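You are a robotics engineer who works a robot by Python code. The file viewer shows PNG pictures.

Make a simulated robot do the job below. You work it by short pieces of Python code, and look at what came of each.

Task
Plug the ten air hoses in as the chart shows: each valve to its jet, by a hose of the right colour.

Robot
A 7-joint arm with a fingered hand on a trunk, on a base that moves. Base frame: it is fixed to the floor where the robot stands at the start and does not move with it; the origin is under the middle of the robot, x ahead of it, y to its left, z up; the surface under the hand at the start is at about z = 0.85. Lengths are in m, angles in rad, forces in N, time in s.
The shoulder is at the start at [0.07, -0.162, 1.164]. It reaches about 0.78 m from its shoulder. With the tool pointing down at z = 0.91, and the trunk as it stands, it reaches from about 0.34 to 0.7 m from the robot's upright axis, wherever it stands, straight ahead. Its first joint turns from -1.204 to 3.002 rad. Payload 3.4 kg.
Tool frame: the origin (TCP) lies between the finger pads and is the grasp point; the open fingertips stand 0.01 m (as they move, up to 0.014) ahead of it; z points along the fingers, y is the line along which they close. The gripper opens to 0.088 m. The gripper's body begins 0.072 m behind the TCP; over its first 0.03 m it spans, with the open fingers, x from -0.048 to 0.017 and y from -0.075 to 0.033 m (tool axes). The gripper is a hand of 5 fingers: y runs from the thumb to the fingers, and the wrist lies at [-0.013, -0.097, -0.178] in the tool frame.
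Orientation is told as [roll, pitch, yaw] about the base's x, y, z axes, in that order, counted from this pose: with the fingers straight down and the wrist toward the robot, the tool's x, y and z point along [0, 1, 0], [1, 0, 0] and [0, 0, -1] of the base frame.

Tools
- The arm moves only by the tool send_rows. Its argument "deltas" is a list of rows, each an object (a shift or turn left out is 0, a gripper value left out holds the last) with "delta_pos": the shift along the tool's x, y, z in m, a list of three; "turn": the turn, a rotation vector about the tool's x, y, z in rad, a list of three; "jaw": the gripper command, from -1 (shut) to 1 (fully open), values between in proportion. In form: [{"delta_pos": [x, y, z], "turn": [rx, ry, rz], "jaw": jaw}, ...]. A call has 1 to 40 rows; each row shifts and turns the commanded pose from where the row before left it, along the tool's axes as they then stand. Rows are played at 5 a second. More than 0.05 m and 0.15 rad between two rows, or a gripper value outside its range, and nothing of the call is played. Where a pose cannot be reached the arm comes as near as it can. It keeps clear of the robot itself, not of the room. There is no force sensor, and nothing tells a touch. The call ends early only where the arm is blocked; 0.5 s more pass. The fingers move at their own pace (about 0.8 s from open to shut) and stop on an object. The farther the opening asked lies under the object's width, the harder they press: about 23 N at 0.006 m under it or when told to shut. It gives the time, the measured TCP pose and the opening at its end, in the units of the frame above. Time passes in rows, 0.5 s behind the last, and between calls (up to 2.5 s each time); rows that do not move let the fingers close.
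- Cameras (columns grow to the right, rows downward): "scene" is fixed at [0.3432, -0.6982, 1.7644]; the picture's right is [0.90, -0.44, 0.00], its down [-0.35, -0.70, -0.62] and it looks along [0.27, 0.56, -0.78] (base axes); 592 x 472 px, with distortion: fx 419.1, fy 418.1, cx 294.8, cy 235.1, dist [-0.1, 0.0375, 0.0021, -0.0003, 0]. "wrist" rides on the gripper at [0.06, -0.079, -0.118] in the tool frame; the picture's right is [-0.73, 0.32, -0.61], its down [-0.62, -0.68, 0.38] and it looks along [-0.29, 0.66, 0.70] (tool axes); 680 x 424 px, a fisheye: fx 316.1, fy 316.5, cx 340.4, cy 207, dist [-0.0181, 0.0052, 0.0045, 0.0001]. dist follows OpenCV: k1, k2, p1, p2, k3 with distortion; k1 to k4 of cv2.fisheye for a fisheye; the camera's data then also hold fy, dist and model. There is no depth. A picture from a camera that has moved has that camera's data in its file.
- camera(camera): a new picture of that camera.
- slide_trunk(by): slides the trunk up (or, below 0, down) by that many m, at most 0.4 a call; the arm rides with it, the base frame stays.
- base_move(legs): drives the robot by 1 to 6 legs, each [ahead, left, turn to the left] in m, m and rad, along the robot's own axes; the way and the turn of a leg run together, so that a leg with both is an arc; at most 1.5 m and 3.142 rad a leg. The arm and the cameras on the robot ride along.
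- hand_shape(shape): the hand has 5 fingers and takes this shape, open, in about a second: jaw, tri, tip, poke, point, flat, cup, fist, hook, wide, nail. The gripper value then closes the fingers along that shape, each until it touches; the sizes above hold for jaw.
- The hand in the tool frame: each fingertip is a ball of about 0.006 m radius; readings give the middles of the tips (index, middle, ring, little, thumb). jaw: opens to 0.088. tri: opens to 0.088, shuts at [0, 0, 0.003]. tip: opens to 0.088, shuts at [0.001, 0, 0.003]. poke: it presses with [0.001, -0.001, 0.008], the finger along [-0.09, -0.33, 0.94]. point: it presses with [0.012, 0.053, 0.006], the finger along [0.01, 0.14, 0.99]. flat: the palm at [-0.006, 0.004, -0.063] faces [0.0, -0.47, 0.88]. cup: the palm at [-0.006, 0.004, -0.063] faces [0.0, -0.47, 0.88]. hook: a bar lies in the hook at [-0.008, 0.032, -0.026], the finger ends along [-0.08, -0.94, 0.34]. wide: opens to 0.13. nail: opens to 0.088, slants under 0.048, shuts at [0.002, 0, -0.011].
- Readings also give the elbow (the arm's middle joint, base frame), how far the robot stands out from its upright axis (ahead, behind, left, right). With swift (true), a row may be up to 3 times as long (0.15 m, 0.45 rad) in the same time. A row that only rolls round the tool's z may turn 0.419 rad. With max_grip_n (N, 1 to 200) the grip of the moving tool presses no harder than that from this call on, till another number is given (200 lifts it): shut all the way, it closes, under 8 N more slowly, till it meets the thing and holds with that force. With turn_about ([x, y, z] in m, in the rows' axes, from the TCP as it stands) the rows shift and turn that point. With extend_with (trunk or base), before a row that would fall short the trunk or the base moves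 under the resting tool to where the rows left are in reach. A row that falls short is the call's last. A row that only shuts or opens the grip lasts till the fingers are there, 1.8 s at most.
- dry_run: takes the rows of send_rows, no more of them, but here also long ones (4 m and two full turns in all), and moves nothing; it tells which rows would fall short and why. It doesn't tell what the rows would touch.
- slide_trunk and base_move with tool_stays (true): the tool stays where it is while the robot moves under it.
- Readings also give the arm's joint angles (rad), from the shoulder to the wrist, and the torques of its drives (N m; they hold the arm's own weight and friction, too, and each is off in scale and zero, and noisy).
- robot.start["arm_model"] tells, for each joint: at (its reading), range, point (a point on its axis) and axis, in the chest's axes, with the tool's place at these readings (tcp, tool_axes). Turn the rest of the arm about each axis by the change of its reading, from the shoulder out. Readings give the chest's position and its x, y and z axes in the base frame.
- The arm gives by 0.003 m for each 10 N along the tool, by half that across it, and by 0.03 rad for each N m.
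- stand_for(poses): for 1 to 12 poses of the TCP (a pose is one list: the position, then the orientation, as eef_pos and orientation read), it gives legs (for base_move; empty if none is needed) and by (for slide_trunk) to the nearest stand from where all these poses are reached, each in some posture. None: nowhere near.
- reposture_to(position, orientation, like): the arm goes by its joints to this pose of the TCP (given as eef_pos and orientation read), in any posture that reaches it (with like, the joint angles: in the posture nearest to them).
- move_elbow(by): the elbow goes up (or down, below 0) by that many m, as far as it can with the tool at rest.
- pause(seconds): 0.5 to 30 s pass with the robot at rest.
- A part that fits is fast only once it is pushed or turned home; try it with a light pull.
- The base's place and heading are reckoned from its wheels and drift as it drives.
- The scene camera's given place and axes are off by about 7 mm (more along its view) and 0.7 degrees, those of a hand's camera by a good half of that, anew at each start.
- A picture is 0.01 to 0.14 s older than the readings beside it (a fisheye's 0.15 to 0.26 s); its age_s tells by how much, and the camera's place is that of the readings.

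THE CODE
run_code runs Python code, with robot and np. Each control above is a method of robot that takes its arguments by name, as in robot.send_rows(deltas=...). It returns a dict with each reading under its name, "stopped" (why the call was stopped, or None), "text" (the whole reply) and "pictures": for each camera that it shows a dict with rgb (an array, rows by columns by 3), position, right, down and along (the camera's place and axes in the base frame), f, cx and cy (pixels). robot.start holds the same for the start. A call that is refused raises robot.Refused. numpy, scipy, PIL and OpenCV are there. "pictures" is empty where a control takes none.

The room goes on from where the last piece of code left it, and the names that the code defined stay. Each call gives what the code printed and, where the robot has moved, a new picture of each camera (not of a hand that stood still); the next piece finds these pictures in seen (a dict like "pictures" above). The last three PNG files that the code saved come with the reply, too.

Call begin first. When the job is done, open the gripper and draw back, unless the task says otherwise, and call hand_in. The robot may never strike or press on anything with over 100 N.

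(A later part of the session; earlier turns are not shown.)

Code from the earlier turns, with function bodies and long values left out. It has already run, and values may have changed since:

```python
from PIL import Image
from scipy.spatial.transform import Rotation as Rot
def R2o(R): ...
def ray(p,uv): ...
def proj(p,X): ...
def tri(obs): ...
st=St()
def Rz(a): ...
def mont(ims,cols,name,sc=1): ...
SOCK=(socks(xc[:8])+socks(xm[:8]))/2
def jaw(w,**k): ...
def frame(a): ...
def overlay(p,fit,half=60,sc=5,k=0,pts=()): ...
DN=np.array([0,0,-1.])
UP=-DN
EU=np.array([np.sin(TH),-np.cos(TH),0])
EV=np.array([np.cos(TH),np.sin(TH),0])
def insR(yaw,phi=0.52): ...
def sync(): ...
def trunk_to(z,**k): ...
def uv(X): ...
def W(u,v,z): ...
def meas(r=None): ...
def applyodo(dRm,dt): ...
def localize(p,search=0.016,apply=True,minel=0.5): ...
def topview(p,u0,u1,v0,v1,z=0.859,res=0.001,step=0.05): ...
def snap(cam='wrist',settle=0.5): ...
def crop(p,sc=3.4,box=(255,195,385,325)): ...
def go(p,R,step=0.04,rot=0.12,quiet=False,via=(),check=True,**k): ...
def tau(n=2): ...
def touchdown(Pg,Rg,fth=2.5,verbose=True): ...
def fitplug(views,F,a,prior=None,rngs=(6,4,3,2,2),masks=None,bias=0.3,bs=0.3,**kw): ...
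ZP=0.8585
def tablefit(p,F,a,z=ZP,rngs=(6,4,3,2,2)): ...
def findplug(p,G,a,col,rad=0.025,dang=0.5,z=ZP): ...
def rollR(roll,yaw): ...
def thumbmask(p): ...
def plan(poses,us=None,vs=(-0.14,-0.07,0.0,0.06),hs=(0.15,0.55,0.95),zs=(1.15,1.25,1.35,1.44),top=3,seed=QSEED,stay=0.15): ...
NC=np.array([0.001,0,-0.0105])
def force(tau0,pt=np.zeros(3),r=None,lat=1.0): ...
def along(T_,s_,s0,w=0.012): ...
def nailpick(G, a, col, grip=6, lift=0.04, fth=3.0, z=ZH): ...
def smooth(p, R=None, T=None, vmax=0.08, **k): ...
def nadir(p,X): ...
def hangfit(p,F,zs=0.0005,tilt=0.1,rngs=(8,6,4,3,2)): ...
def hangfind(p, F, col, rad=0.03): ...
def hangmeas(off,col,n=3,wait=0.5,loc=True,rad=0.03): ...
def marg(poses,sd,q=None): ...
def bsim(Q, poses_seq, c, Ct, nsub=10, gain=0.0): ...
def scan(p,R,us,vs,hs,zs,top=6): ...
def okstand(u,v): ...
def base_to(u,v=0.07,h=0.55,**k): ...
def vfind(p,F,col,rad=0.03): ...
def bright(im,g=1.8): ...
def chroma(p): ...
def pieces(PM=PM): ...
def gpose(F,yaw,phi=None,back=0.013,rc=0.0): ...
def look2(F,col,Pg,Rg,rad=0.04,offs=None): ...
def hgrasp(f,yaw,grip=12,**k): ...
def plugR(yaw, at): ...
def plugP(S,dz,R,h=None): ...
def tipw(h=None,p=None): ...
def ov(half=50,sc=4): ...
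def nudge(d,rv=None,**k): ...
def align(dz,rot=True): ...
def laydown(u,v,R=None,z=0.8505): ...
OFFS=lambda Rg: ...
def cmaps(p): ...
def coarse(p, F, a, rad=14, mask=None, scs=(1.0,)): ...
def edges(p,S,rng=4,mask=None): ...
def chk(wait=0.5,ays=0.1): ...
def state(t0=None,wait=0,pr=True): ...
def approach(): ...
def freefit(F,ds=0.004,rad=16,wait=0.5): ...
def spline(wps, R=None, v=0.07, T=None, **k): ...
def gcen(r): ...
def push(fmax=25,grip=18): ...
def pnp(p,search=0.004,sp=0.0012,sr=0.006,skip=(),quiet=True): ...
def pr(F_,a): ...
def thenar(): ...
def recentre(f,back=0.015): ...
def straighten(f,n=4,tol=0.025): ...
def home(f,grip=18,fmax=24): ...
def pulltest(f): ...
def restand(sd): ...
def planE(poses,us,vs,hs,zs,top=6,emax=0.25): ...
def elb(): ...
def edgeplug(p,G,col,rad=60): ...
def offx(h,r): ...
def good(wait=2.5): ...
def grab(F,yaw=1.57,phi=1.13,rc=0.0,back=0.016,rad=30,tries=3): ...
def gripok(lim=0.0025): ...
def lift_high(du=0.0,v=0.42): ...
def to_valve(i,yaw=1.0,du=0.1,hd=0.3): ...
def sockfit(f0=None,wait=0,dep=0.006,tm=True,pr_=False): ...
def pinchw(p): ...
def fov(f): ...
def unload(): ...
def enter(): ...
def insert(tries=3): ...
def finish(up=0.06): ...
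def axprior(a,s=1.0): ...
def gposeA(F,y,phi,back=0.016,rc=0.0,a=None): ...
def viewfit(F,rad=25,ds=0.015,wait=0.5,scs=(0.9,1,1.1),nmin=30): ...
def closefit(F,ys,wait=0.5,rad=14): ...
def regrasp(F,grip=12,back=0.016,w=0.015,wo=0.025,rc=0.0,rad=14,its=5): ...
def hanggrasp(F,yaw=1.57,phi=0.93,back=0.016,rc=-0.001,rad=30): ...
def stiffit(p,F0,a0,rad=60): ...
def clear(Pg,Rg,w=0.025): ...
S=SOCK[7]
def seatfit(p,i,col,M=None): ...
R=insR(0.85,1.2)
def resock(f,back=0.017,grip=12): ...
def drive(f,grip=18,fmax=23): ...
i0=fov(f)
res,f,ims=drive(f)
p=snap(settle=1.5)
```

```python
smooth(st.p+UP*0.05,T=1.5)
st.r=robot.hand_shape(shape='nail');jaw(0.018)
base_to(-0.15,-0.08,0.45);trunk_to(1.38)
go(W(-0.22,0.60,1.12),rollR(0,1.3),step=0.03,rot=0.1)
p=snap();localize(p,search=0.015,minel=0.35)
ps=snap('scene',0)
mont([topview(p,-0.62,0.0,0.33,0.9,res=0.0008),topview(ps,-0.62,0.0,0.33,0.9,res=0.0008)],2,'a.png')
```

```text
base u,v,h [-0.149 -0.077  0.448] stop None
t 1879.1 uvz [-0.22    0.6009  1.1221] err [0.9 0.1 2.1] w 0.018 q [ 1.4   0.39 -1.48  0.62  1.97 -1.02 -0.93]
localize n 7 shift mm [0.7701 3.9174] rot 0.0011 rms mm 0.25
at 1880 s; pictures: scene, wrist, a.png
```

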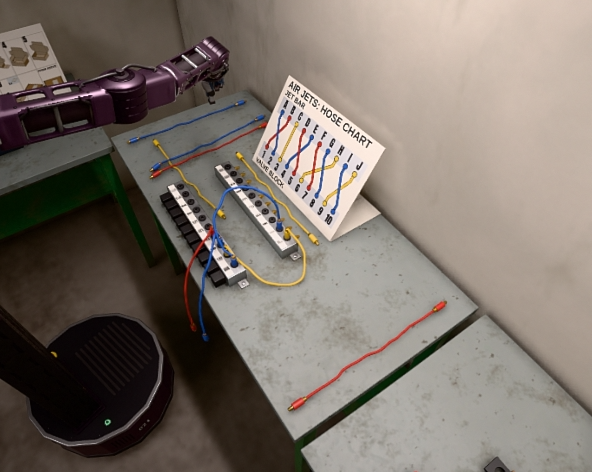

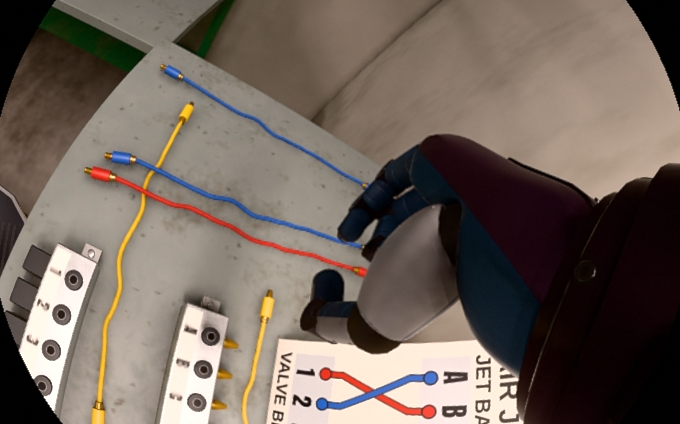

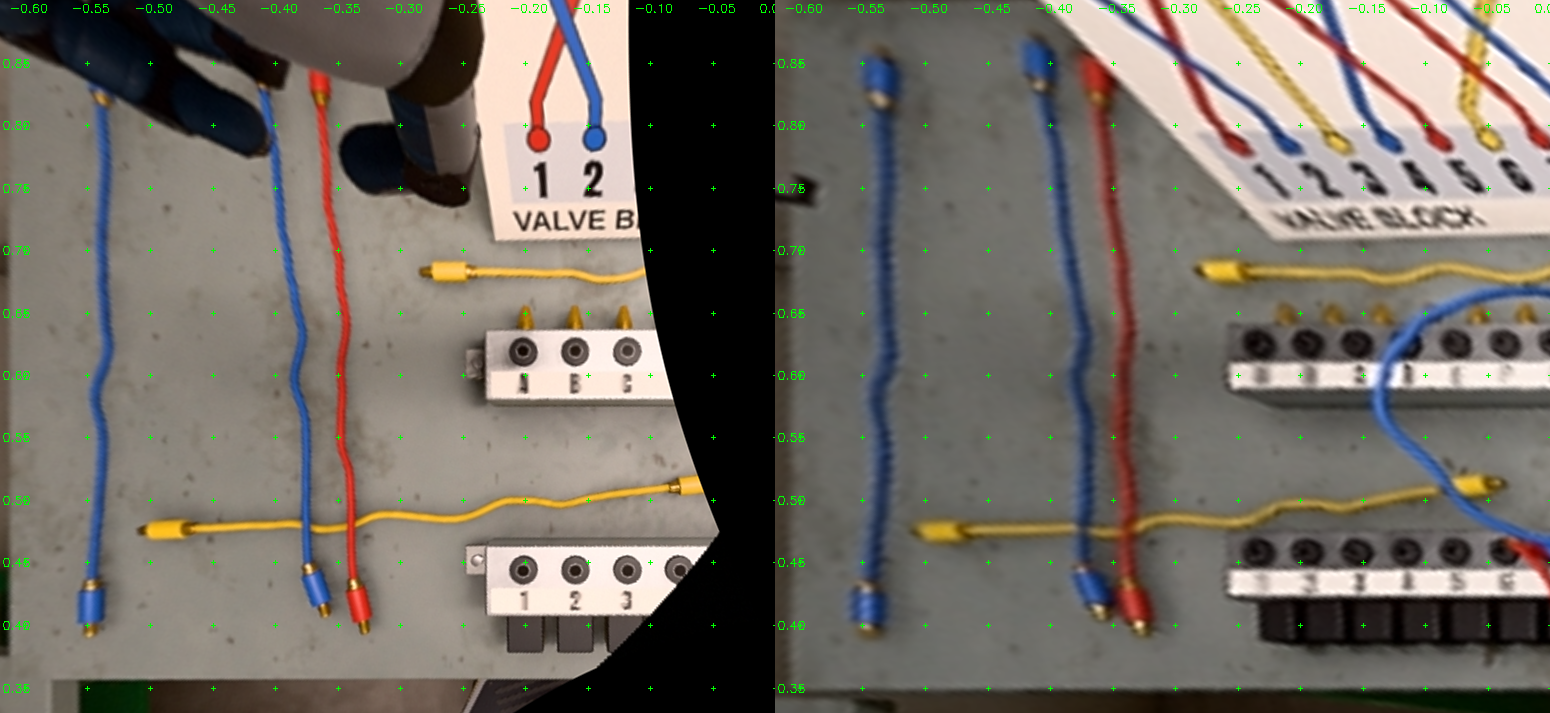

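```python
st.col='y'
fy=findplug(p,W(-0.262,0.683,ZP),-EU,'y')
G=fy['F']-fy['a']*0.009;Rg=insR(0.28,1.36)
sd,qs=plan([(G+UP*0.08,Rg),(G,Rg),(W(-0.38,0.6,0.89),rollR(0,0.6))],us=(-0.32,-0.25,-0.18),vs=(-0.07,0,0.06),hs=(-0.2,0.1,0.4,0.7,1.0),zs=(1.2,1.3,1.4),top=4)
plan([(W(-0.38,0.6,0.89),rollR(0,0.6)),(W(-0.47,0.30,0.86),rollR(0,1.0))],us=(-0.32,-0.25),vs=(-0.2,-0.14,-0.07,0,0.06),hs=(0.1,0.4,0.7,1.0),zs=(1.2,1.3,1.4),top=4)
```

```text
plug uv [-0.2725  0.6832  0.8585] dir [-1.      0.004  -0.0024] n 46 rms 0.28 bias 0.2 score 1241
stand [-0.32  0.06  0.4   1.4 ] m 0.5 [[0.6, 0.5, -0.9, 1.2, 0.2, -0.9, 0.6], [0.6, 0.4, -1.0, 1.2, 0.4, -0.7, 0.5]]
stand [-0.25 -0.07  1.    1.3 ] m 0.53 [[0.6, 1.1, -0.7, 1.0, 0.7, -0.9, 0.6], [0.6, 1.0, -0.8, 1.2, 0.8, -0.7, 0.5]]
stand [-0.25  0.    1.    1.4 ] m 0.6 [[0.3, 1.0, -0.6, 1.2, 0.4, -0.8, 0.9], [0.3, 0.8, -0.7, 1.2, 0.5, -0.6, 0.7]]
stand [-0.32  0.06  0.7   1.4 ] m 0.5 [[0.4, 0.8, -0.7, 1.4, 0.3, -0.9, 0.8], [0.3, 0.7, -0.8, 1.4, 0.4, -0.7, 0.7]]
stand [-0.32  0.    0.4   1.4 ] m 0.6 [[0.7, 0.3, -1.0, 0.8, 0.7, -0.6, 0.1], [0.2, 0.3, -1.1, 1.6, 0.0, -0.8, 0.5]]
stand [-0.25  0.    0.7   1.4 ] m 0.54 [[0.6, 0.5, -0.8, 1.0, 0.5, -0.6, 0.4], [0.2, 0.3, -1.0, 1.6, -0.1, -0.9, 0.7]]
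stand [-0.32  0.06  0.4   1.4 ] m 0.55 [[0.5, 0.4, -0.9, 1.2, 0.4, -0.7, 0.4], [0.0, 0.3, -1.1, 1.7, -0.2, -0.9, 0.5]]
stand [-0.25  0.06  0.4   1.4 ] m 0.49 [[0.6, 0.2, -1.0, 1.0, 0.3, -0.7, 0.5], [0.2, 0.1, -1.2, 1.5, -0.2, -0.9, 0.6]]
at 1880 s; pictures: none, as the robot has not moved
```

```python
go(W(-0.30,0.60,1.06),insR(0.7,1.4),quiet=True)
restand([-0.28,0.03,0.6,1.36])
go(G+UP*0.06-EU*0.02,Rg,step=0.025,rot=0.1);jaw(0.026)
p=snap();localize(p,search=0.012,minel=0.35)
fy=findplug(p,W(-0.262,0.683,ZP),-EU,'y')
mont([overlay(p,fy,60,4),topview(p,-0.36,-0.16,0.58,0.78,z=0.853,res=0.0004)],2,'a.png')
```

```text
base u,v,h [-0.274  0.029  0.61 ] stop None
t 1889.4 uvz [-0.2846  0.6842  0.9167] err [ 0.8  1.3 -1.8] w 0.018 q [ 1.2   0.65 -1.96  1.14  0.61 -0.74  1.34]
localize: only 0
plug uv [-0.2751  0.6812  0.8586] dir [-0.9998 -0.0189  0.0065] n 89 rms 0.13 bias 0.28 score 1550
at 1890 s; pictures: scene, wrist, a.png
```

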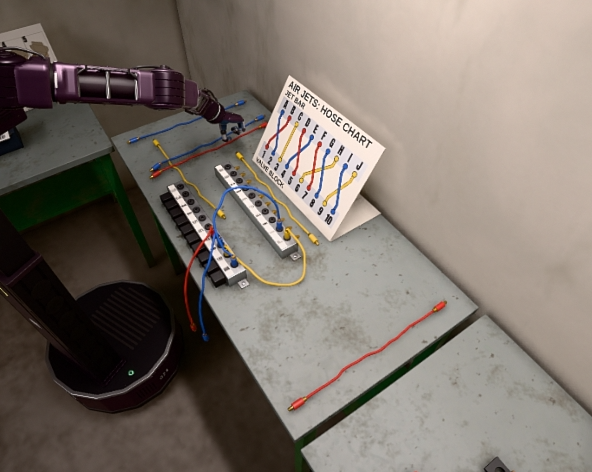

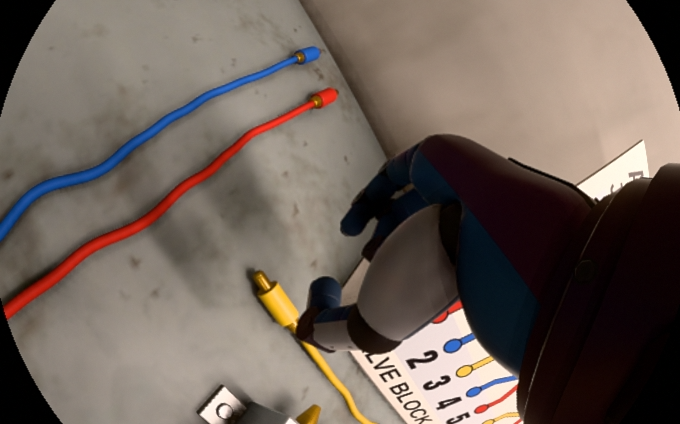

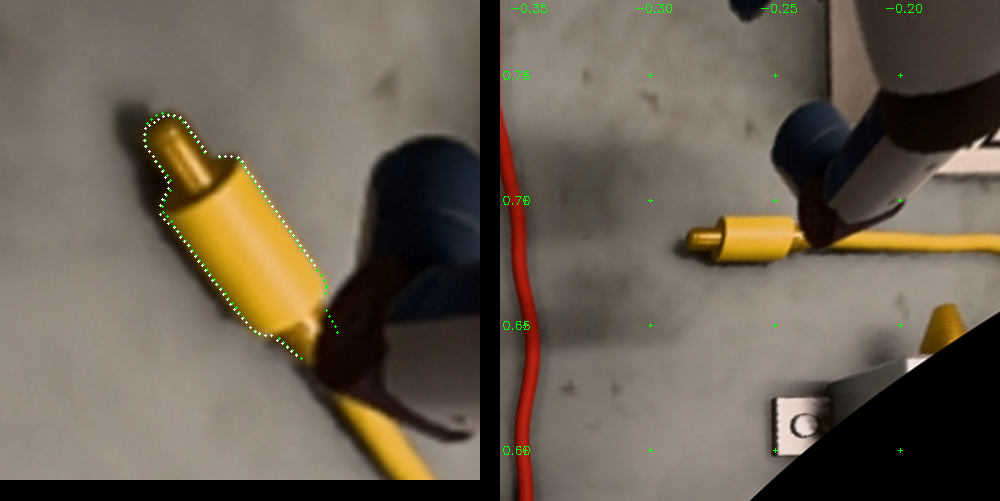

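```python
G=fy['F']-fy['a']*0.011;G[2]=0.858;Pg=G-Rg@NC
go(Pg+UP*0.025,Rg,step=0.015,quiet=True);go(Pg+UP*0.014,Rg,step=0.008,quiet=True);p=snap()
f2=tablefit(p,fy['F'],fy['a'],ZP,rngs=(5,3,2,2));ims=[overlay(p,f2,65,3)];print(uv(f2['F']),f2['n'],f2['rms'])
G=f2['F']-f2['a']*0.011;G[2]=0.858;e=(p['fp']-st.p)*[1,1,0];Pg=G-Rg@NC-e-Rg[:,1]*gcen(p['r'])[1]*0.5
touchdown(Pg+UP*0.001,Rg,3.0)
jaw(0.0,max_grip_n=5);p=snap(settle=1.0);ims.append(crop(p,3));print(st.r['grip_width'],st.r['fingertips'])
go(st.p+UP*0.02,Rg,step=0.008,quiet=True);p=snap();ims.append(crop(p,3));print(st.r['grip_width'],st.r['fingertips'])
mont(ims,3,'a.png')
```

```text
[-0.2744  0.6825  0.8586] 87 0.24545029560675052
touch [(-0.2, 1.4), (-1.0, 1.2), (-1.8, 1.2), (-2.6, 3.7)] z 0.8472
0.0116 [[0.0033, 0.0098, -0.0114], [-0.0063, -0.0023, -0.0461], [-0.021, -0.0053, -0.0504], [-0.03, -0.0061, -0.0554], [0.002, -0.0136, -0.0121]]
0.0114 [[0.0015, 0.0101, -0.0099], [-0.0063, -0.0023, -0.0461], [-0.021, -0.0053, -0.0504], [-0.03, -0.0061, -0.0554], [0.002, -0.0136, -0.0121]]
at 1902 s; pictures: scene, wrist, a.png
```

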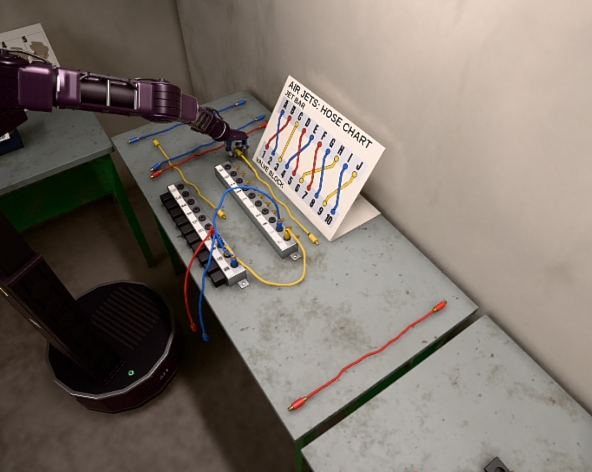

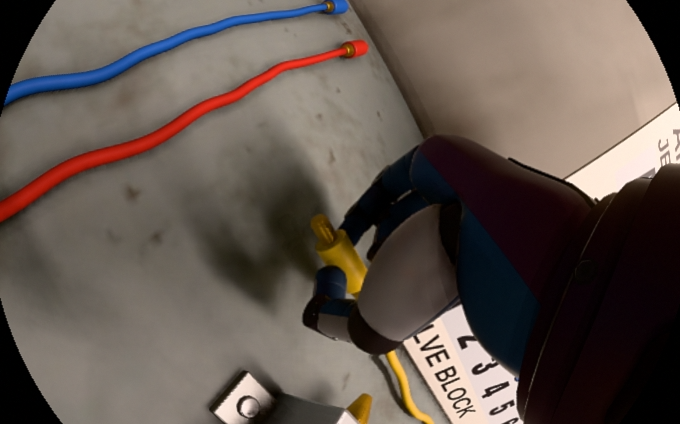

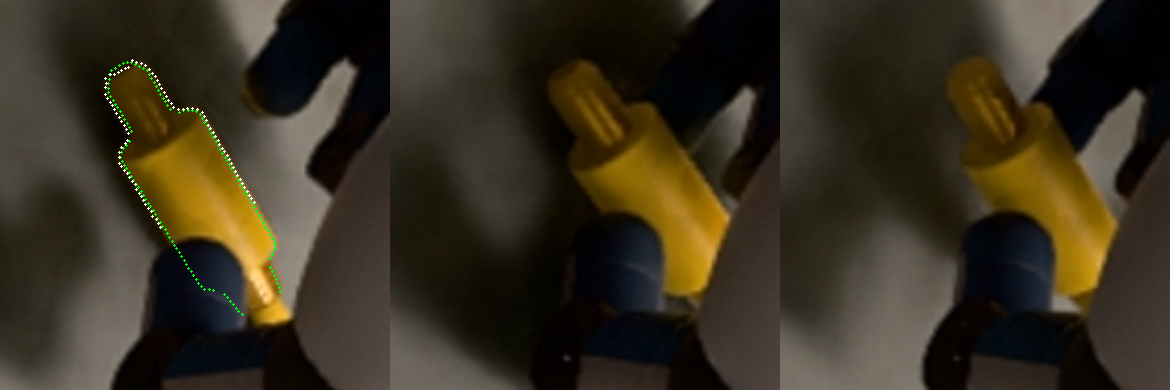

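```python
spline([W(-0.33,0.68,0.885),W(-0.42,0.645,0.888)],rollR(0,0.5),v=0.05);p1=snap(settle=0);print(st.r['grip_width'])
if st.r['grip_width']>0.007:
    spline([W(-0.46,0.55,0.888),W(-0.47,0.42,0.885)],rollR(0,1.0),v=0.05);p=snap();print(st.r['grip_width'],st.r['joint angles'])
mont([p1],1,'a.png')
```

```text
0.0115
0.0112 [1.044, 0.461, -1.96, 1.669, 0.209, -0.794, 1.408]
at 1911 s; pictures: scene, wrist, a.png
```

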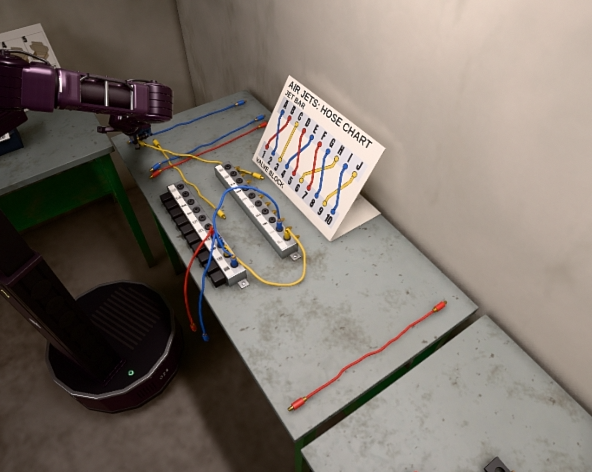

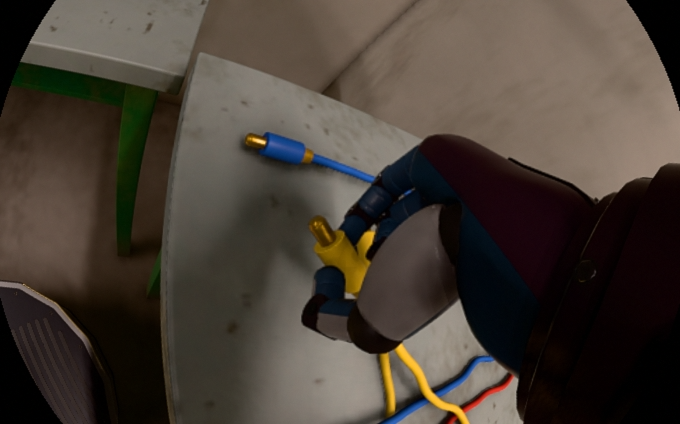

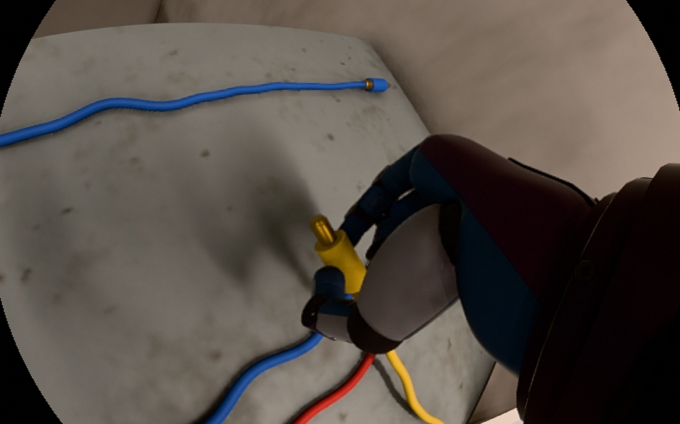

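```python
spline([W(-0.455,0.35,0.88),W(-0.445,0.293,0.868)],rollR(0,1.05),v=0.04)
smooth(st.p+DN*0.025,T=1.4);p=snap();ps=snap('scene',0)
Image.fromarray(topview(ps,-0.62,0.0,0.25,0.9,res=0.001)).save('a.png');print(uv(st.p))
```

```text
[-0.445  0.293  0.843]
at 1917 s; pictures: scene, wrist, a.png
```

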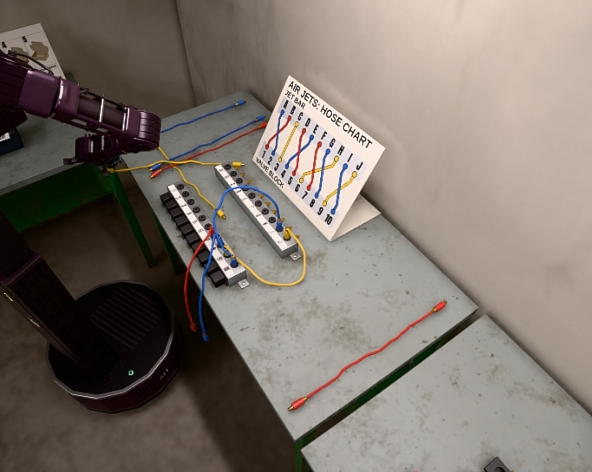

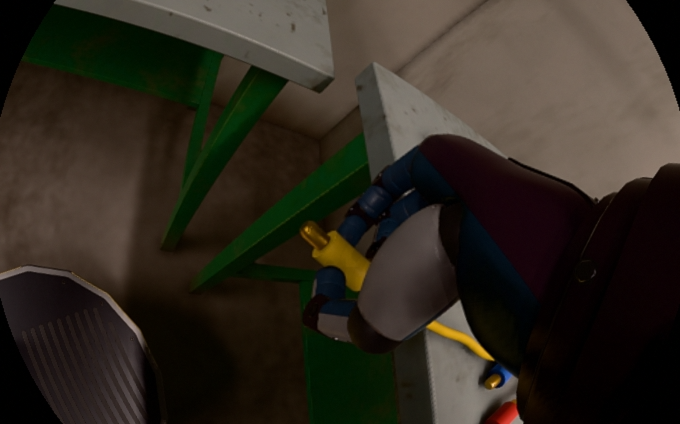

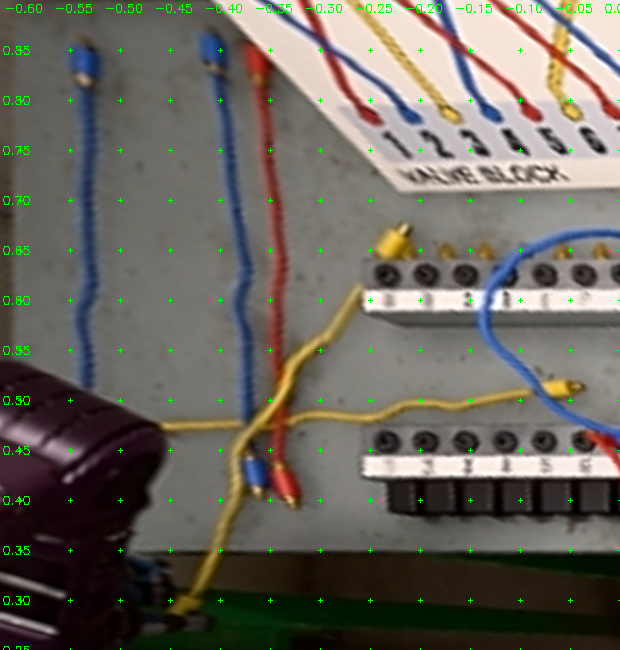

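```python
jaw(0.03);smooth(st.p+UP*0.06,T=2);p=snap(settle=1.5)
f=stiffit(p,W(-0.428,0.312,0.845),-EV*0.92-EU*0.39);mont([overlay(p,f,50,5)],1,'a.png')
```

```text
plug [-0.446   0.2833  0.8308] axis [-0.25 -0.96  0.12] 87 0.33 0.75
at 1922 s; pictures: scene, wrist, a.png
```

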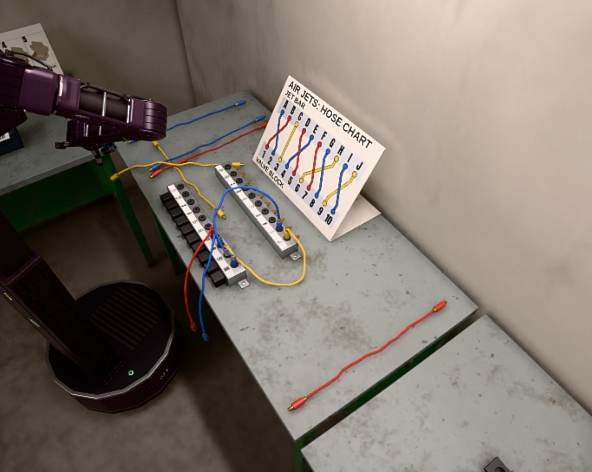

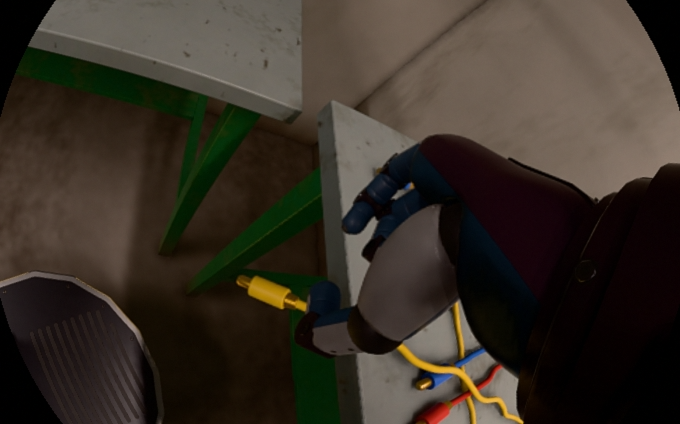

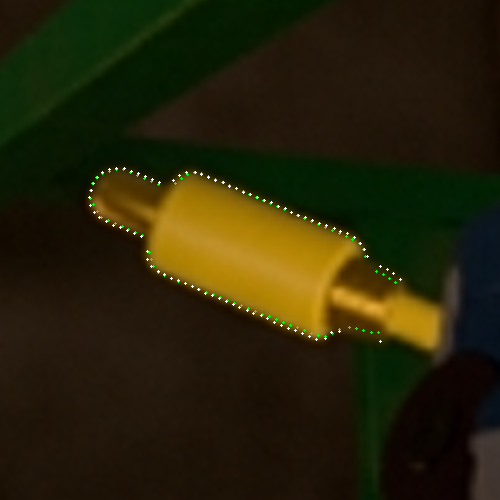

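```python
p1=p;smooth(st.p+EU*0.05-EV*0.03+UP*0.0,rollR(0,1.5),T=2.5);p2=snap()
a0=-EU*0.25-EV*0.88+DN*0.4;a0/=np.linalg.norm(a0)
F1,sc_=coarse(p2,f['F']+DN*0.01,a0,40,thumbmask(p2),scs=(0.9,1,1.1));print(sc_)
f2=fitplug([p2],F1,a0,prior=lambda F_,a_:np.r_[(F_-F1)@ray(p2,proj(p2,F1))[0]/0.02,(frame(a0)[:,:2].T@a_)/0.3],rngs=(6,5,4,3,2),masks=[thumbmask(p2)])
def twoview(fa,pa,fb,pb):
    X,e=tri([(pa,proj(pa,fa['F'])[0]),(pb,proj(pb,fb['F'])[0])]);T_,e2=tri([(pa,proj(pa,fa['F']-fa['a']*0.03)[0]),(pb,proj(pb,fb['F']-fb['a']*0.03)[0])])
    a=(X-T_)/np.linalg.norm(X-T_);g=fitplug([pa,pb],X,a,rngs=(5,4,3,2),masks=[thumbmask(pa),thumbmask(pb)]);print('two views',uv(g['F']),np.round(uv(g['a']),2),g['n'],round(g['rms'],2),np.round(e,1));return g
g=twoview(f,p1,f2,p2);mont([overlay(p1,g,50,4,0),overlay(p2,g,50,4,1)],2,'a.png')
st.ax=g['a']
for phi in (0.75,0.86):
    Pg,Rg,n=gposeA(g['F'],np.cross(st.ax,UP),phi);print(uv(Pg),np.round(R2o(Rg),2),clear(Pg,Rg))
```

```text
0.6211132325276651
two views [-0.4502  0.2907  0.8122] [-0.42 -0.69 -0.59] 158 0.2 [0.2 0.2]
[-0.4432  0.3023  0.8246] [0.12 0.   1.16] [ 2 -4 28 14 -4 45 58 56 55]
[-0.443   0.3026  0.8245] [0.23 0.   1.16] [ 1 -9 22 14 -7 38 49 53 48]
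at 1925 s; pictures: scene, wrist, a.png
```

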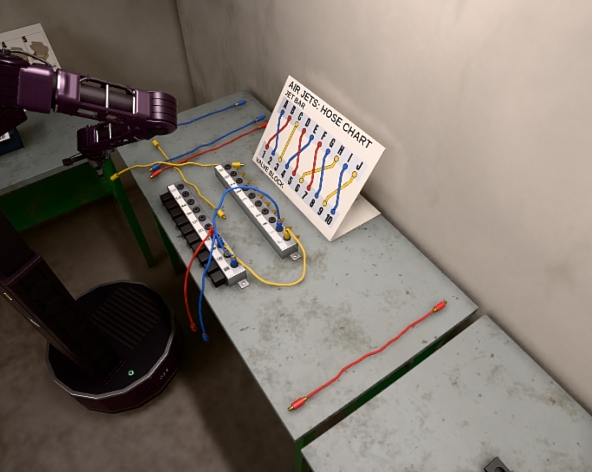

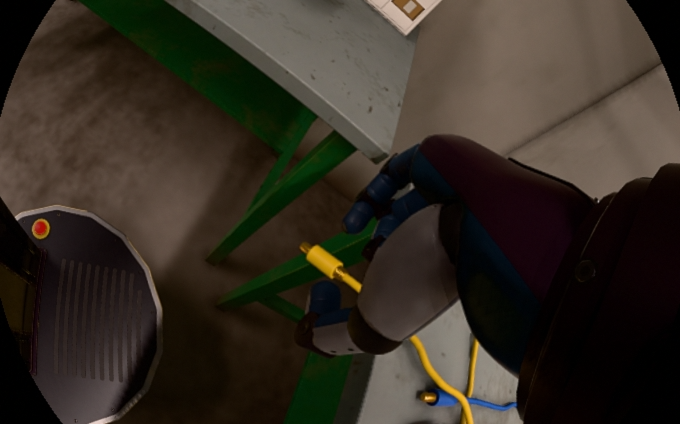

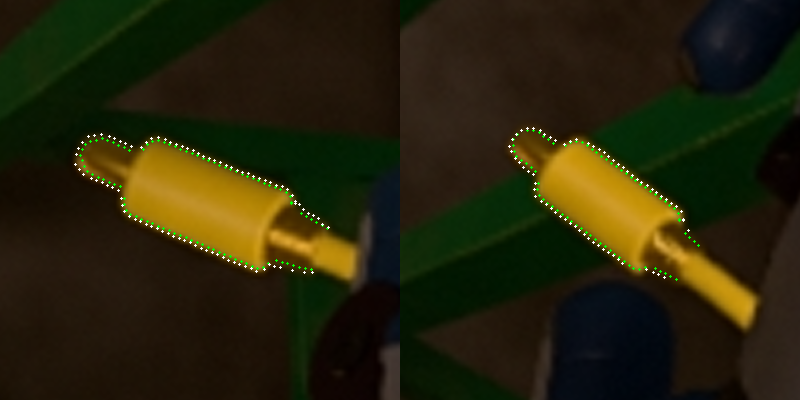

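```python
y0=np.cross(st.ax,UP);y0/=np.linalg.norm(y0)
for psi in (-1.0,-0.7,-0.4,0.4,0.7,1.0):
    y=Rot.from_rotvec(st.ax*psi).apply(y0);Pg,Rg,n=gposeA(g['F'],y,0.86);print(psi,np.round(uv(y),2),np.round(uv(Rg[:,2]),2),clear(Pg,Rg),'wrist',np.round(uv(Pg+Rg@[-0.013,-0.097,-0.178]),2),'cam',np.round(uv(Pg+Rg@[0.06,-0.079,-0.118]),2))
```

```text
-1.0 [-0.72 -0.14  0.68] [-0.68 -0.06 -0.73] [10 24 37 24 33 46 19 34 16] wrist [-0.25  0.34  0.89] cam [-0.3   0.26  0.85]
-0.7 [-0.85  0.07  0.52] [-0.52 -0.05 -0.85] [ 6 14 35 20 22 46 28 42 26] wrist [-0.27  0.32  0.92] cam [-0.31  0.24  0.89]
-0.4 [-0.91  0.28  0.31] [-0.35 -0.09 -0.93] [ 3  4 30 16  9 44 38 48 36] wrist [-0.29  0.3   0.96] cam [-0.34  0.23  0.92]
0.4 [-0.67  0.68 -0.31] [ 0.08 -0.35 -0.93] [  3 -21  11  15 -14  31  57  54  56] wrist [-0.38  0.31  1.02] cam [-0.44  0.25  0.97]
0.7 [-0.46  0.72 -0.52] [ 0.19 -0.49 -0.85] [  6 -23   3  18 -17  25  59  53  58] wrist [-0.42  0.33  1.02] cam [-0.48  0.27  0.97]
1.0 [-0.2   0.7  -0.68] [ 0.26 -0.63 -0.73] [ 10 -21  -5  21 -17  18  60  48  56] wrist [-0.46  0.35  1.02] cam [-0.52  0.3   0.96]
at 1925 s; pictures: none, as the robot has not moved
```

```python
st.psi=-0.5;st.axs=0.08
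def gy(yaw=1.57):
    if st.axs>0.02 and st.ax[2]>-0.9:
        y=np.cross(st.ax,UP);return Rot.from_rotvec(st.ax*st.psi).apply(y/np.linalg.norm(y))
    return insR(yaw,1.0)[:,1]
def hanggrasp(F,yaw=1.57,phi=0.93,back=0.016,rc=-0.001,rad=30):
    st.yoff=0.0;st.nostem=False;stiff=st.axs>0.02
    Pg,Rg,n=gposeA(F,gy(yaw),phi,back,rc);y=Rg[:,1];a=st.ax;ka,kn=(0.3,1.3) if stiff else (1,1)
    PA=Pg+n*0.05*kn-a*0.035*ka+y*0.04;assert clear(PA,Rg).min()>3,clear(PA,Rg)
    go(PA,Rg,step=0.025,rot=0.1,quiet=True);fa=viewfit(F,rad)
    Pg=gposeA(fa['F'],y,phi,back,rc)[0];PB=Pg+n*0.035*kn-a*0.04*ka-y*0.04;assert clear(PB,Rg).min()>3,clear(PB,Rg)
    smooth(PB,T=2);fb=viewfit(fa['F'],20)
    X0,e=tri([(f['p'],proj(f['p'],f['F'])[0]) for f in (fa,fb)]);X=X0*0.6+0.2*(fa['F']+fb['F'])
    if stiff:
        T_,e=tri([(f['p'],proj(f['p'],f['F']-f['a']*0.03)[0]) for f in (fa,fb)])
        a=(X0-T_)/np.linalg.norm(X0-T_)+fa['a']+fb['a'];st.ax=a=a/np.linalg.norm(a);st.axs=0.05
    Pg,Rg,n=gposeA(X,gy(yaw),phi,back,rc);print('tri',uv(X),np.round(uv(a),2),'clear',clear(Pg,Rg).min())
    mont([bright(overlay(f['p'],f,65,3),1.4) for f in (fa,fb)],2,'b.png');assert clear(Pg,Rg).min()>-1
    spline([Pg+n*0.035-a*0.012*ka,Pg+n*0.008],Rg,T=2.4);f=viewfit(X,16,0.002,scs=(1,),nmin=20)
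    Pg=gposeA(f['F'],gy(yaw),phi,back,rc)[0];smooth(Pg-(f['p']['fp']-st.p)*0.7,T=1.2)
    regrasp(f['F'],rc=rc,back=back)
Pg,Rg,n=gposeA(g['F'],gy(),0.86)
sd,qs=plan([(Pg+UP*0.1,Rg),(Pg+n*0.06,Rg),(Pg,Rg)],us=(-0.32,-0.22,-0.12),vs=(-0.22,-0.14,-0.07,0),hs=(0.1,0.4,0.7,1.0),zs=(1.1,1.2,1.3,1.4),top=4)
smooth(st.p+UP*0.04,T=1.2);st.r=robot.hand_shape(shape='jaw');jaw(0.03)
```

```text
stand [-0.32 -0.07  0.4   1.4 ] m 0.56 [[0.4, 0.6, -1.1, 1.5, 1.6, -0.4, -1.0], [0.2, 0.2, -0.5, 0.9, 1.7, -0.7, -1.7]]
stand [-0.32 -0.07  0.4   1.3 ] m 0.54 [[0.5, 0.7, -1.1, 1.9, 1.2, -0.5, -0.3], [0.3, 0.5, -1.0, 1.5, 1.6, -0.4, -1.0]]
stand [-0.32 -0.14  0.7   1.4 ] m 0.53 [[0.1, 0.6, -0.5, 1.4, 1.7, -0.6, -1.2], [0.2, 0.3, -0.1, 0.8, 1.7, -0.9, -1.8]]
stand [-0.32  0.    0.1   1.3 ] m 0.58 [[0.5, 0.5, -1.2, 1.9, 1.0, -0.7, -0.3], [0.4, 0.4, -1.2, 1.6, 1.3, -0.5, -0.8]]
at 1930 s; pictures: scene, wrist
```

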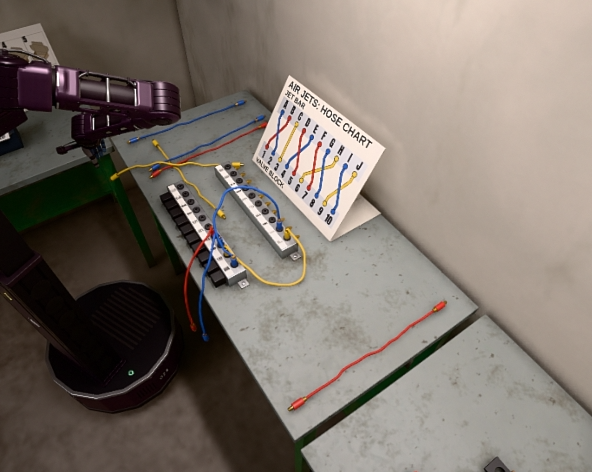

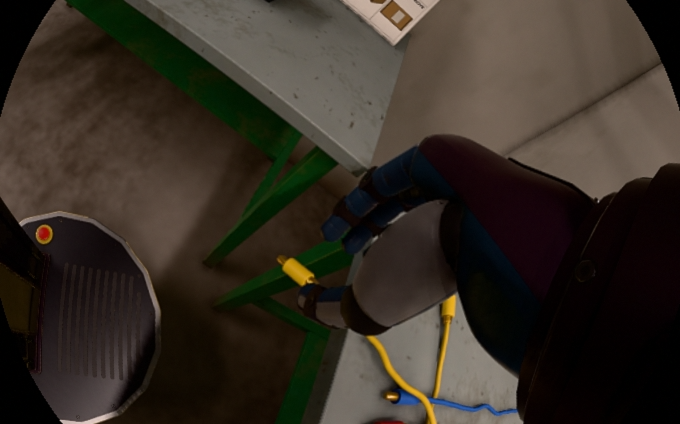

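```python
restand([-0.30,-0.07,0.4,1.36])
go(Pg+n*0.07+UP*0.05,Rg,step=0.025,rot=0.1)
print(grab(g['F'],phi=0.88,rc=0.0008,back=0.016));print(st.r['fingertips'],elb())
```

```text
base u,v,h [-0.3   -0.068  0.392] stop None
t 1934.3 uvz [-0.4336  0.2531  0.9248] err [-0.9  1.1  0.8] w 0.0311 q [ 0.78  0.67 -1.74  1.82 -0.16 -0.18  1.14]
view [-0.4486  0.2904  0.8145] axis [-0.43 -0.67 -0.6 ] n 101 0.16 bias 0.53 sc 0.84
view [-0.4461  0.2904  0.8151] axis [-0.44 -0.7  -0.57] n 62 0.29 bias 0.27 sc 0.45
tri [-0.4488  0.2913  0.8133] [-0.43 -0.7  -0.57] clear 3
view [-0.4491  0.2913  0.8131] axis [-0.42 -0.7  -0.58] n 66 0.25 bias 0.24 sc 0.56
narrow err across -2.5 along -0.2 phi 51 axis [-0.41 -0.69 -0.59] 73 0.39 0.33 0.5
   free y 0.7 77
narrow err across -1.7 along -0.1 phi 51 axis [-0.43 -0.68 -0.59] 72 0.44 0.31 0.52
   free y 0.9 78
narrow err across -8.3 along 1.4 phi 50 axis [-0.48 -0.68 -0.56] 69 0.3 0.29 0.39
   free y 2.7 69
t 1960.2 p [0.2393 0.4834 0.824 ] o [0.17, -0.42, 1.47] w 0.0258 err [-7.6961 -2.0587  6.7042] [ 0.0134 -0.0343  0.0069] stop None
Traceback (most recent call last):
  File "code177", line 13, in grab
    hanggrasp(F,yaw,phi,back,rc,rad)
    ~~~~~~~~~^^^^^^^^^^^^^^^^^^^^^^^
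  File "code207", line 21, in hanggrasp
    regrasp(f['F'],rc=rc,back=back)
    ~~~~~~~^^^^^^^^^^^^^^^^^^^^^^^^
  File "code184", line 31, in regrasp
    F=f3['F'];smooth(st.p+d+p['fR'][:,1]*np.clip(dy,-0.006,0.006),T=1.0)
              ~~~~~~^^^^^^^^^^^^^^^^^^^^^^^^^^^^^^^^^^^^^^^^^^^^^^^^^^^^
  File "code66", line 13, in smooth
    if st.r['stopped'] or np.linalg.norm(meas()[0]-p)>0.008: rep();sync();raise RuntimeError('stopped '+str(st.r['stopped']))
                                                                          ^^^^^^^^^^^^^^^^^^^^^^^^^^^^^^^^^^^^^^^^^^^^^^^^^^^
RuntimeError: stopped None
at 1960 s; pictures: scene, wrist, b.png
```

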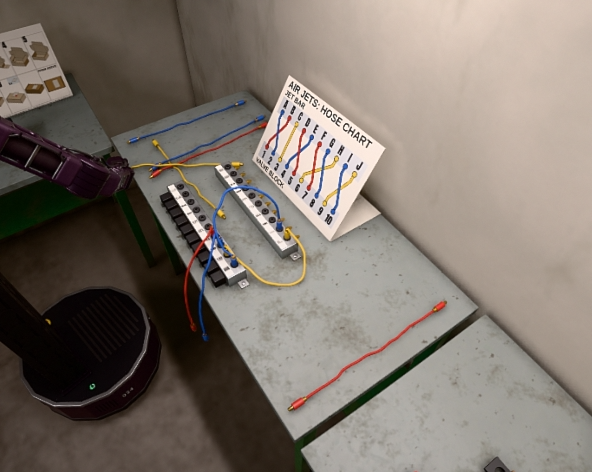

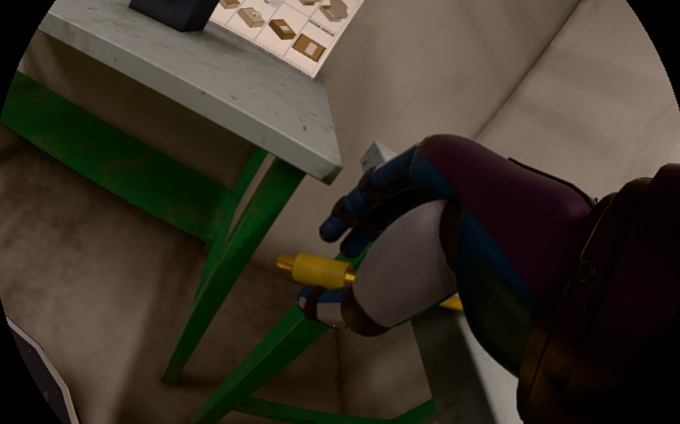

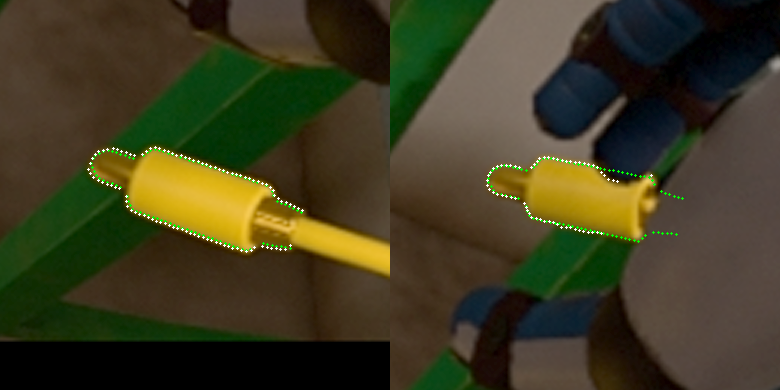

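```python
print(st.r['joint torques']);tq=np.array(st.r['joint torques']);rr=st.r
n=np.cross(st.R[:,1],st.ax)
st.r=robot.send_rows(deltas=[{'delta_pos':(st.R.T@(n*0.006)).tolist()}]*7);sync();print(st.r['joint torques'],'contact force was',np.round(force(np.array(st.r['joint torques']),r=rr,lat=0.05),1))
smooth(st.p+n*0.02+st.R[:,1]*0.03,T=1.5);st.axs=0.08
fa=viewfit(W(-0.449,0.291,0.813),30);p=fa['p']
ps=snap('scene',0)
mont([overlay(p,fa,60,4),topview(p,-0.6,-0.3,0.25,0.5,z=0.851,res=0.0005)],2,'a.png')
```

```text
[16.07, 4.09, 6.2, -4.36, 0.72, -3.05, 0.19]
[9.0, 0.75, 2.33, 2.24, 0.1, 0.45, 0.0] contact force was [-0.7 -0.  19.2]
view [-0.4514  0.2931  0.8104] axis [-0.47 -0.67 -0.57] n 108 0.2 bias 0.54 sc 0.84
at 1965 s; pictures: scene, wrist, a.png
```

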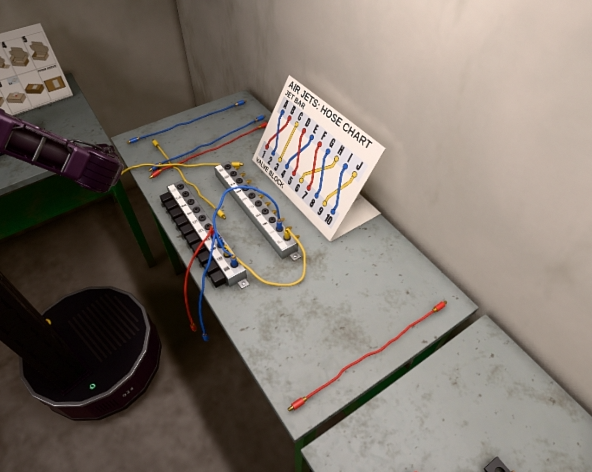

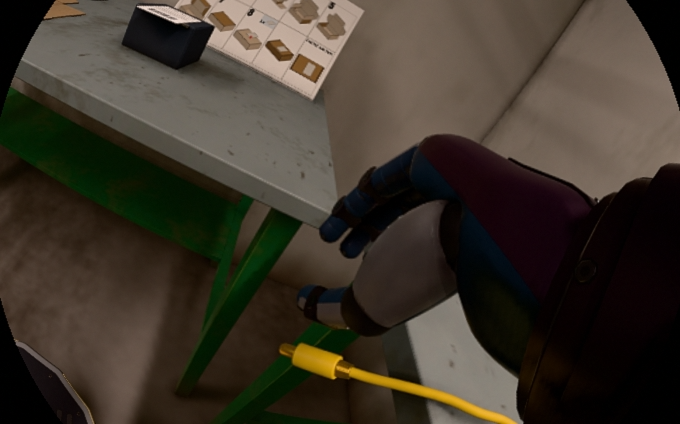

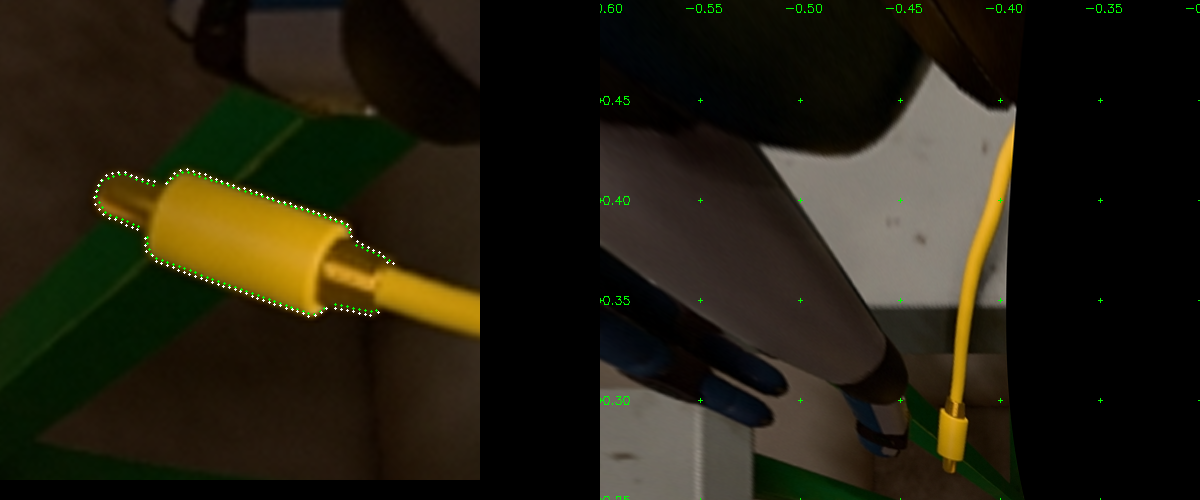

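```python
applyodo(np.eye(3),EV*0.009);Fy=fa['F']+EV*0.009;st.ax=fa['a'];print(uv(st.p),uv(meas()[0]))
for psi in (-0.3,-0.6):
  for phi in (0.5,0.65):
    st.psi=psi;Pg,Rg,n=gposeA(Fy,gy(),phi,0.010);print(psi,phi,clear(Pg,Rg))
```

```text
[-0.4625  0.286   0.8746] [-0.4632  0.2865  0.876 ]
-0.3 0.5 [ 0  8 39  9  8 55 62 56 56]
-0.3 0.65 [-3  3 32  8  2 48 50 51 47]
-0.6 0.5 [ 3 18 44 12 21 57 51 51 49]
-0.6 0.65 [ 0 12 36 11 15 49 39 47 39]
at 1965 s; pictures: none, as the robot has not moved
```

```python
smooth(st.p+UP*0.04-EV*0.02,T=1.5);st.r=robot.hand_shape(shape='nail');jaw(0.028)
st.psi=0.0;_,Rg,n=gposeA(Fy,gy(),0.2);Pg=Fy-st.ax*0.012-Rg@NC+Rg[:,2]*0.002
go(Pg+n*0.06,Rg,step=0.02,rot=0.1,quiet=True);smooth(Pg+n*0.025+st.ax*-0.012,T=1.6)
fa=viewfit(Fy,25,0.003,scs=(1,));Pg=fa['F']-st.ax*0.012-Rg@NC+Rg[:,2]*0.002-(fa['p']['fp']-st.p)*0.5;ims=[overlay(fa['p'],fa,65,3)]
smooth(Pg,T=1.6);p=snap();ims.append(crop(p,3));print('lag',np.round((p['fp']-st.p)*1000,1))
jaw(0.0,max_grip_n=5);p=snap(settle=0.8);ims.append(crop(p,3));print(st.r['grip_width'],st.r['fingertips'])
mont(ims,3,'a.png')
```

```text
view [-0.4529  0.3011  0.8094] axis [-0.46 -0.7  -0.54] n 112 0.28 bias 0.55 sc 0.8
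lag [-1.6  3.  -0.5]
0.0095 [[0.0027, 0.0086, -0.0091], [-0.0074, -0.0031, -0.0483], [-0.0211, -0.006, -0.0532], [-0.0315, -0.0063, -0.0569], [0.0015, -0.0139, -0.0122]]
at 1979 s; pictures: scene, wrist, a.png
```

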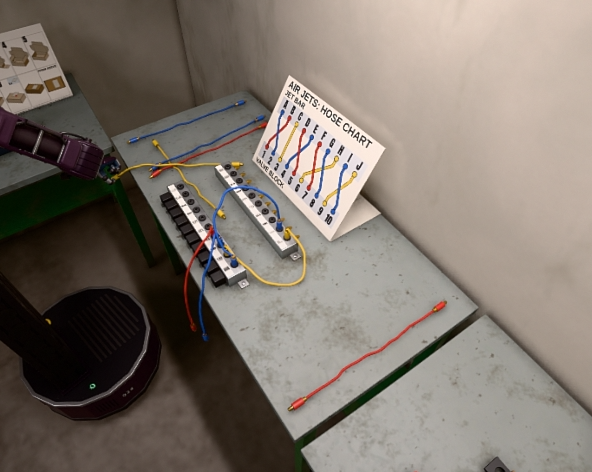

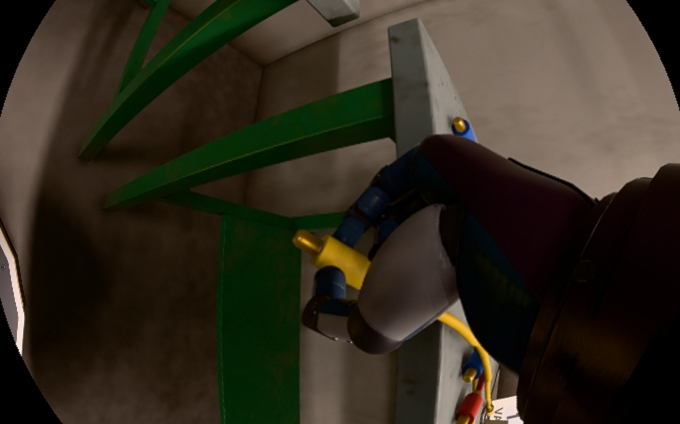

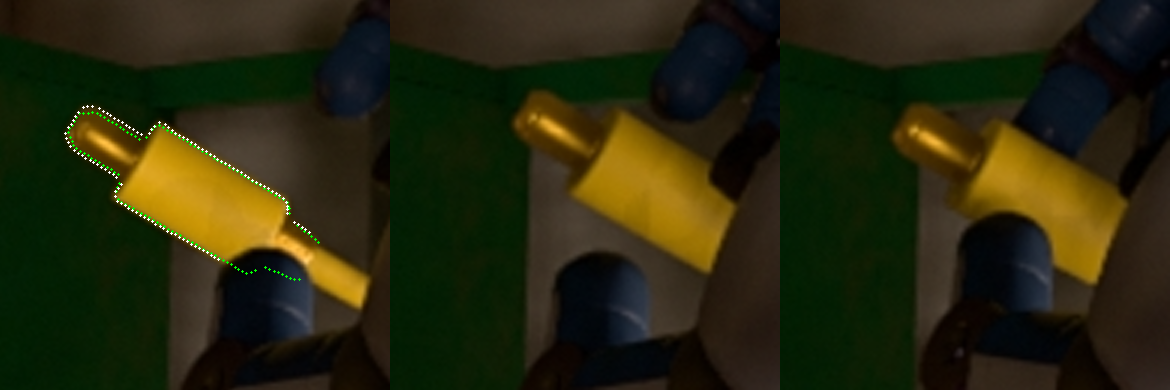

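```python
R=Rz(0.3)@st.R;smooth(st.p+EU*0.035-EV*0.02+DN*0.008,R,T=2.4)
jaw(0.03);n=-st.R[:,2];smooth(st.p+n*0.03,T=1.5)
st.ax=Rz(0.25)@st.ax+DN*0.15;st.ax/=np.linalg.norm(st.ax);st.axs=0.15
fa=viewfit(Fy+EU*0.03-EV*0.018+DN*0.012,35,wait=1.5)
smooth(st.p+n*0.02+st.R[:,1]*0.05,T=1.8);fb=viewfit(fa['F'],25)
g=twoview(fa,fa['p'],fb,fb['p']);st.ax=g['a'];st.axs=0.08
for psi in (0,-0.3,-0.6):
    st.psi=psi;Pg,Rg,n=gposeA(g['F'],gy(),0.88);print(psi,clear(Pg,Rg))
mont([overlay(fa['p'],g,50,4,0),overlay(fb['p'],g,50,4,1)],2,'a.png')
```

```text
view [-0.414   0.2888  0.7766] axis [-0.28 -0.64 -0.72] n 104 0.19 bias 0.57 sc 0.79
view [-0.4146  0.2891  0.776 ] axis [-0.29 -0.61 -0.74] n 116 0.14 bias 0.79 sc 0.95
two views [-0.4145  0.29    0.7751] [-0.29 -0.6  -0.75] 218 0.25 [0.3 0.3]
0 [ 5 -8 -2 17  3 15 32 58 48]
-0.3 [ 7  1  7 20 13 19 24 52 41]
-0.6 [11 10 15 24 24 23 15 44 31]
at 1989 s; pictures: scene, wrist, a.png
```

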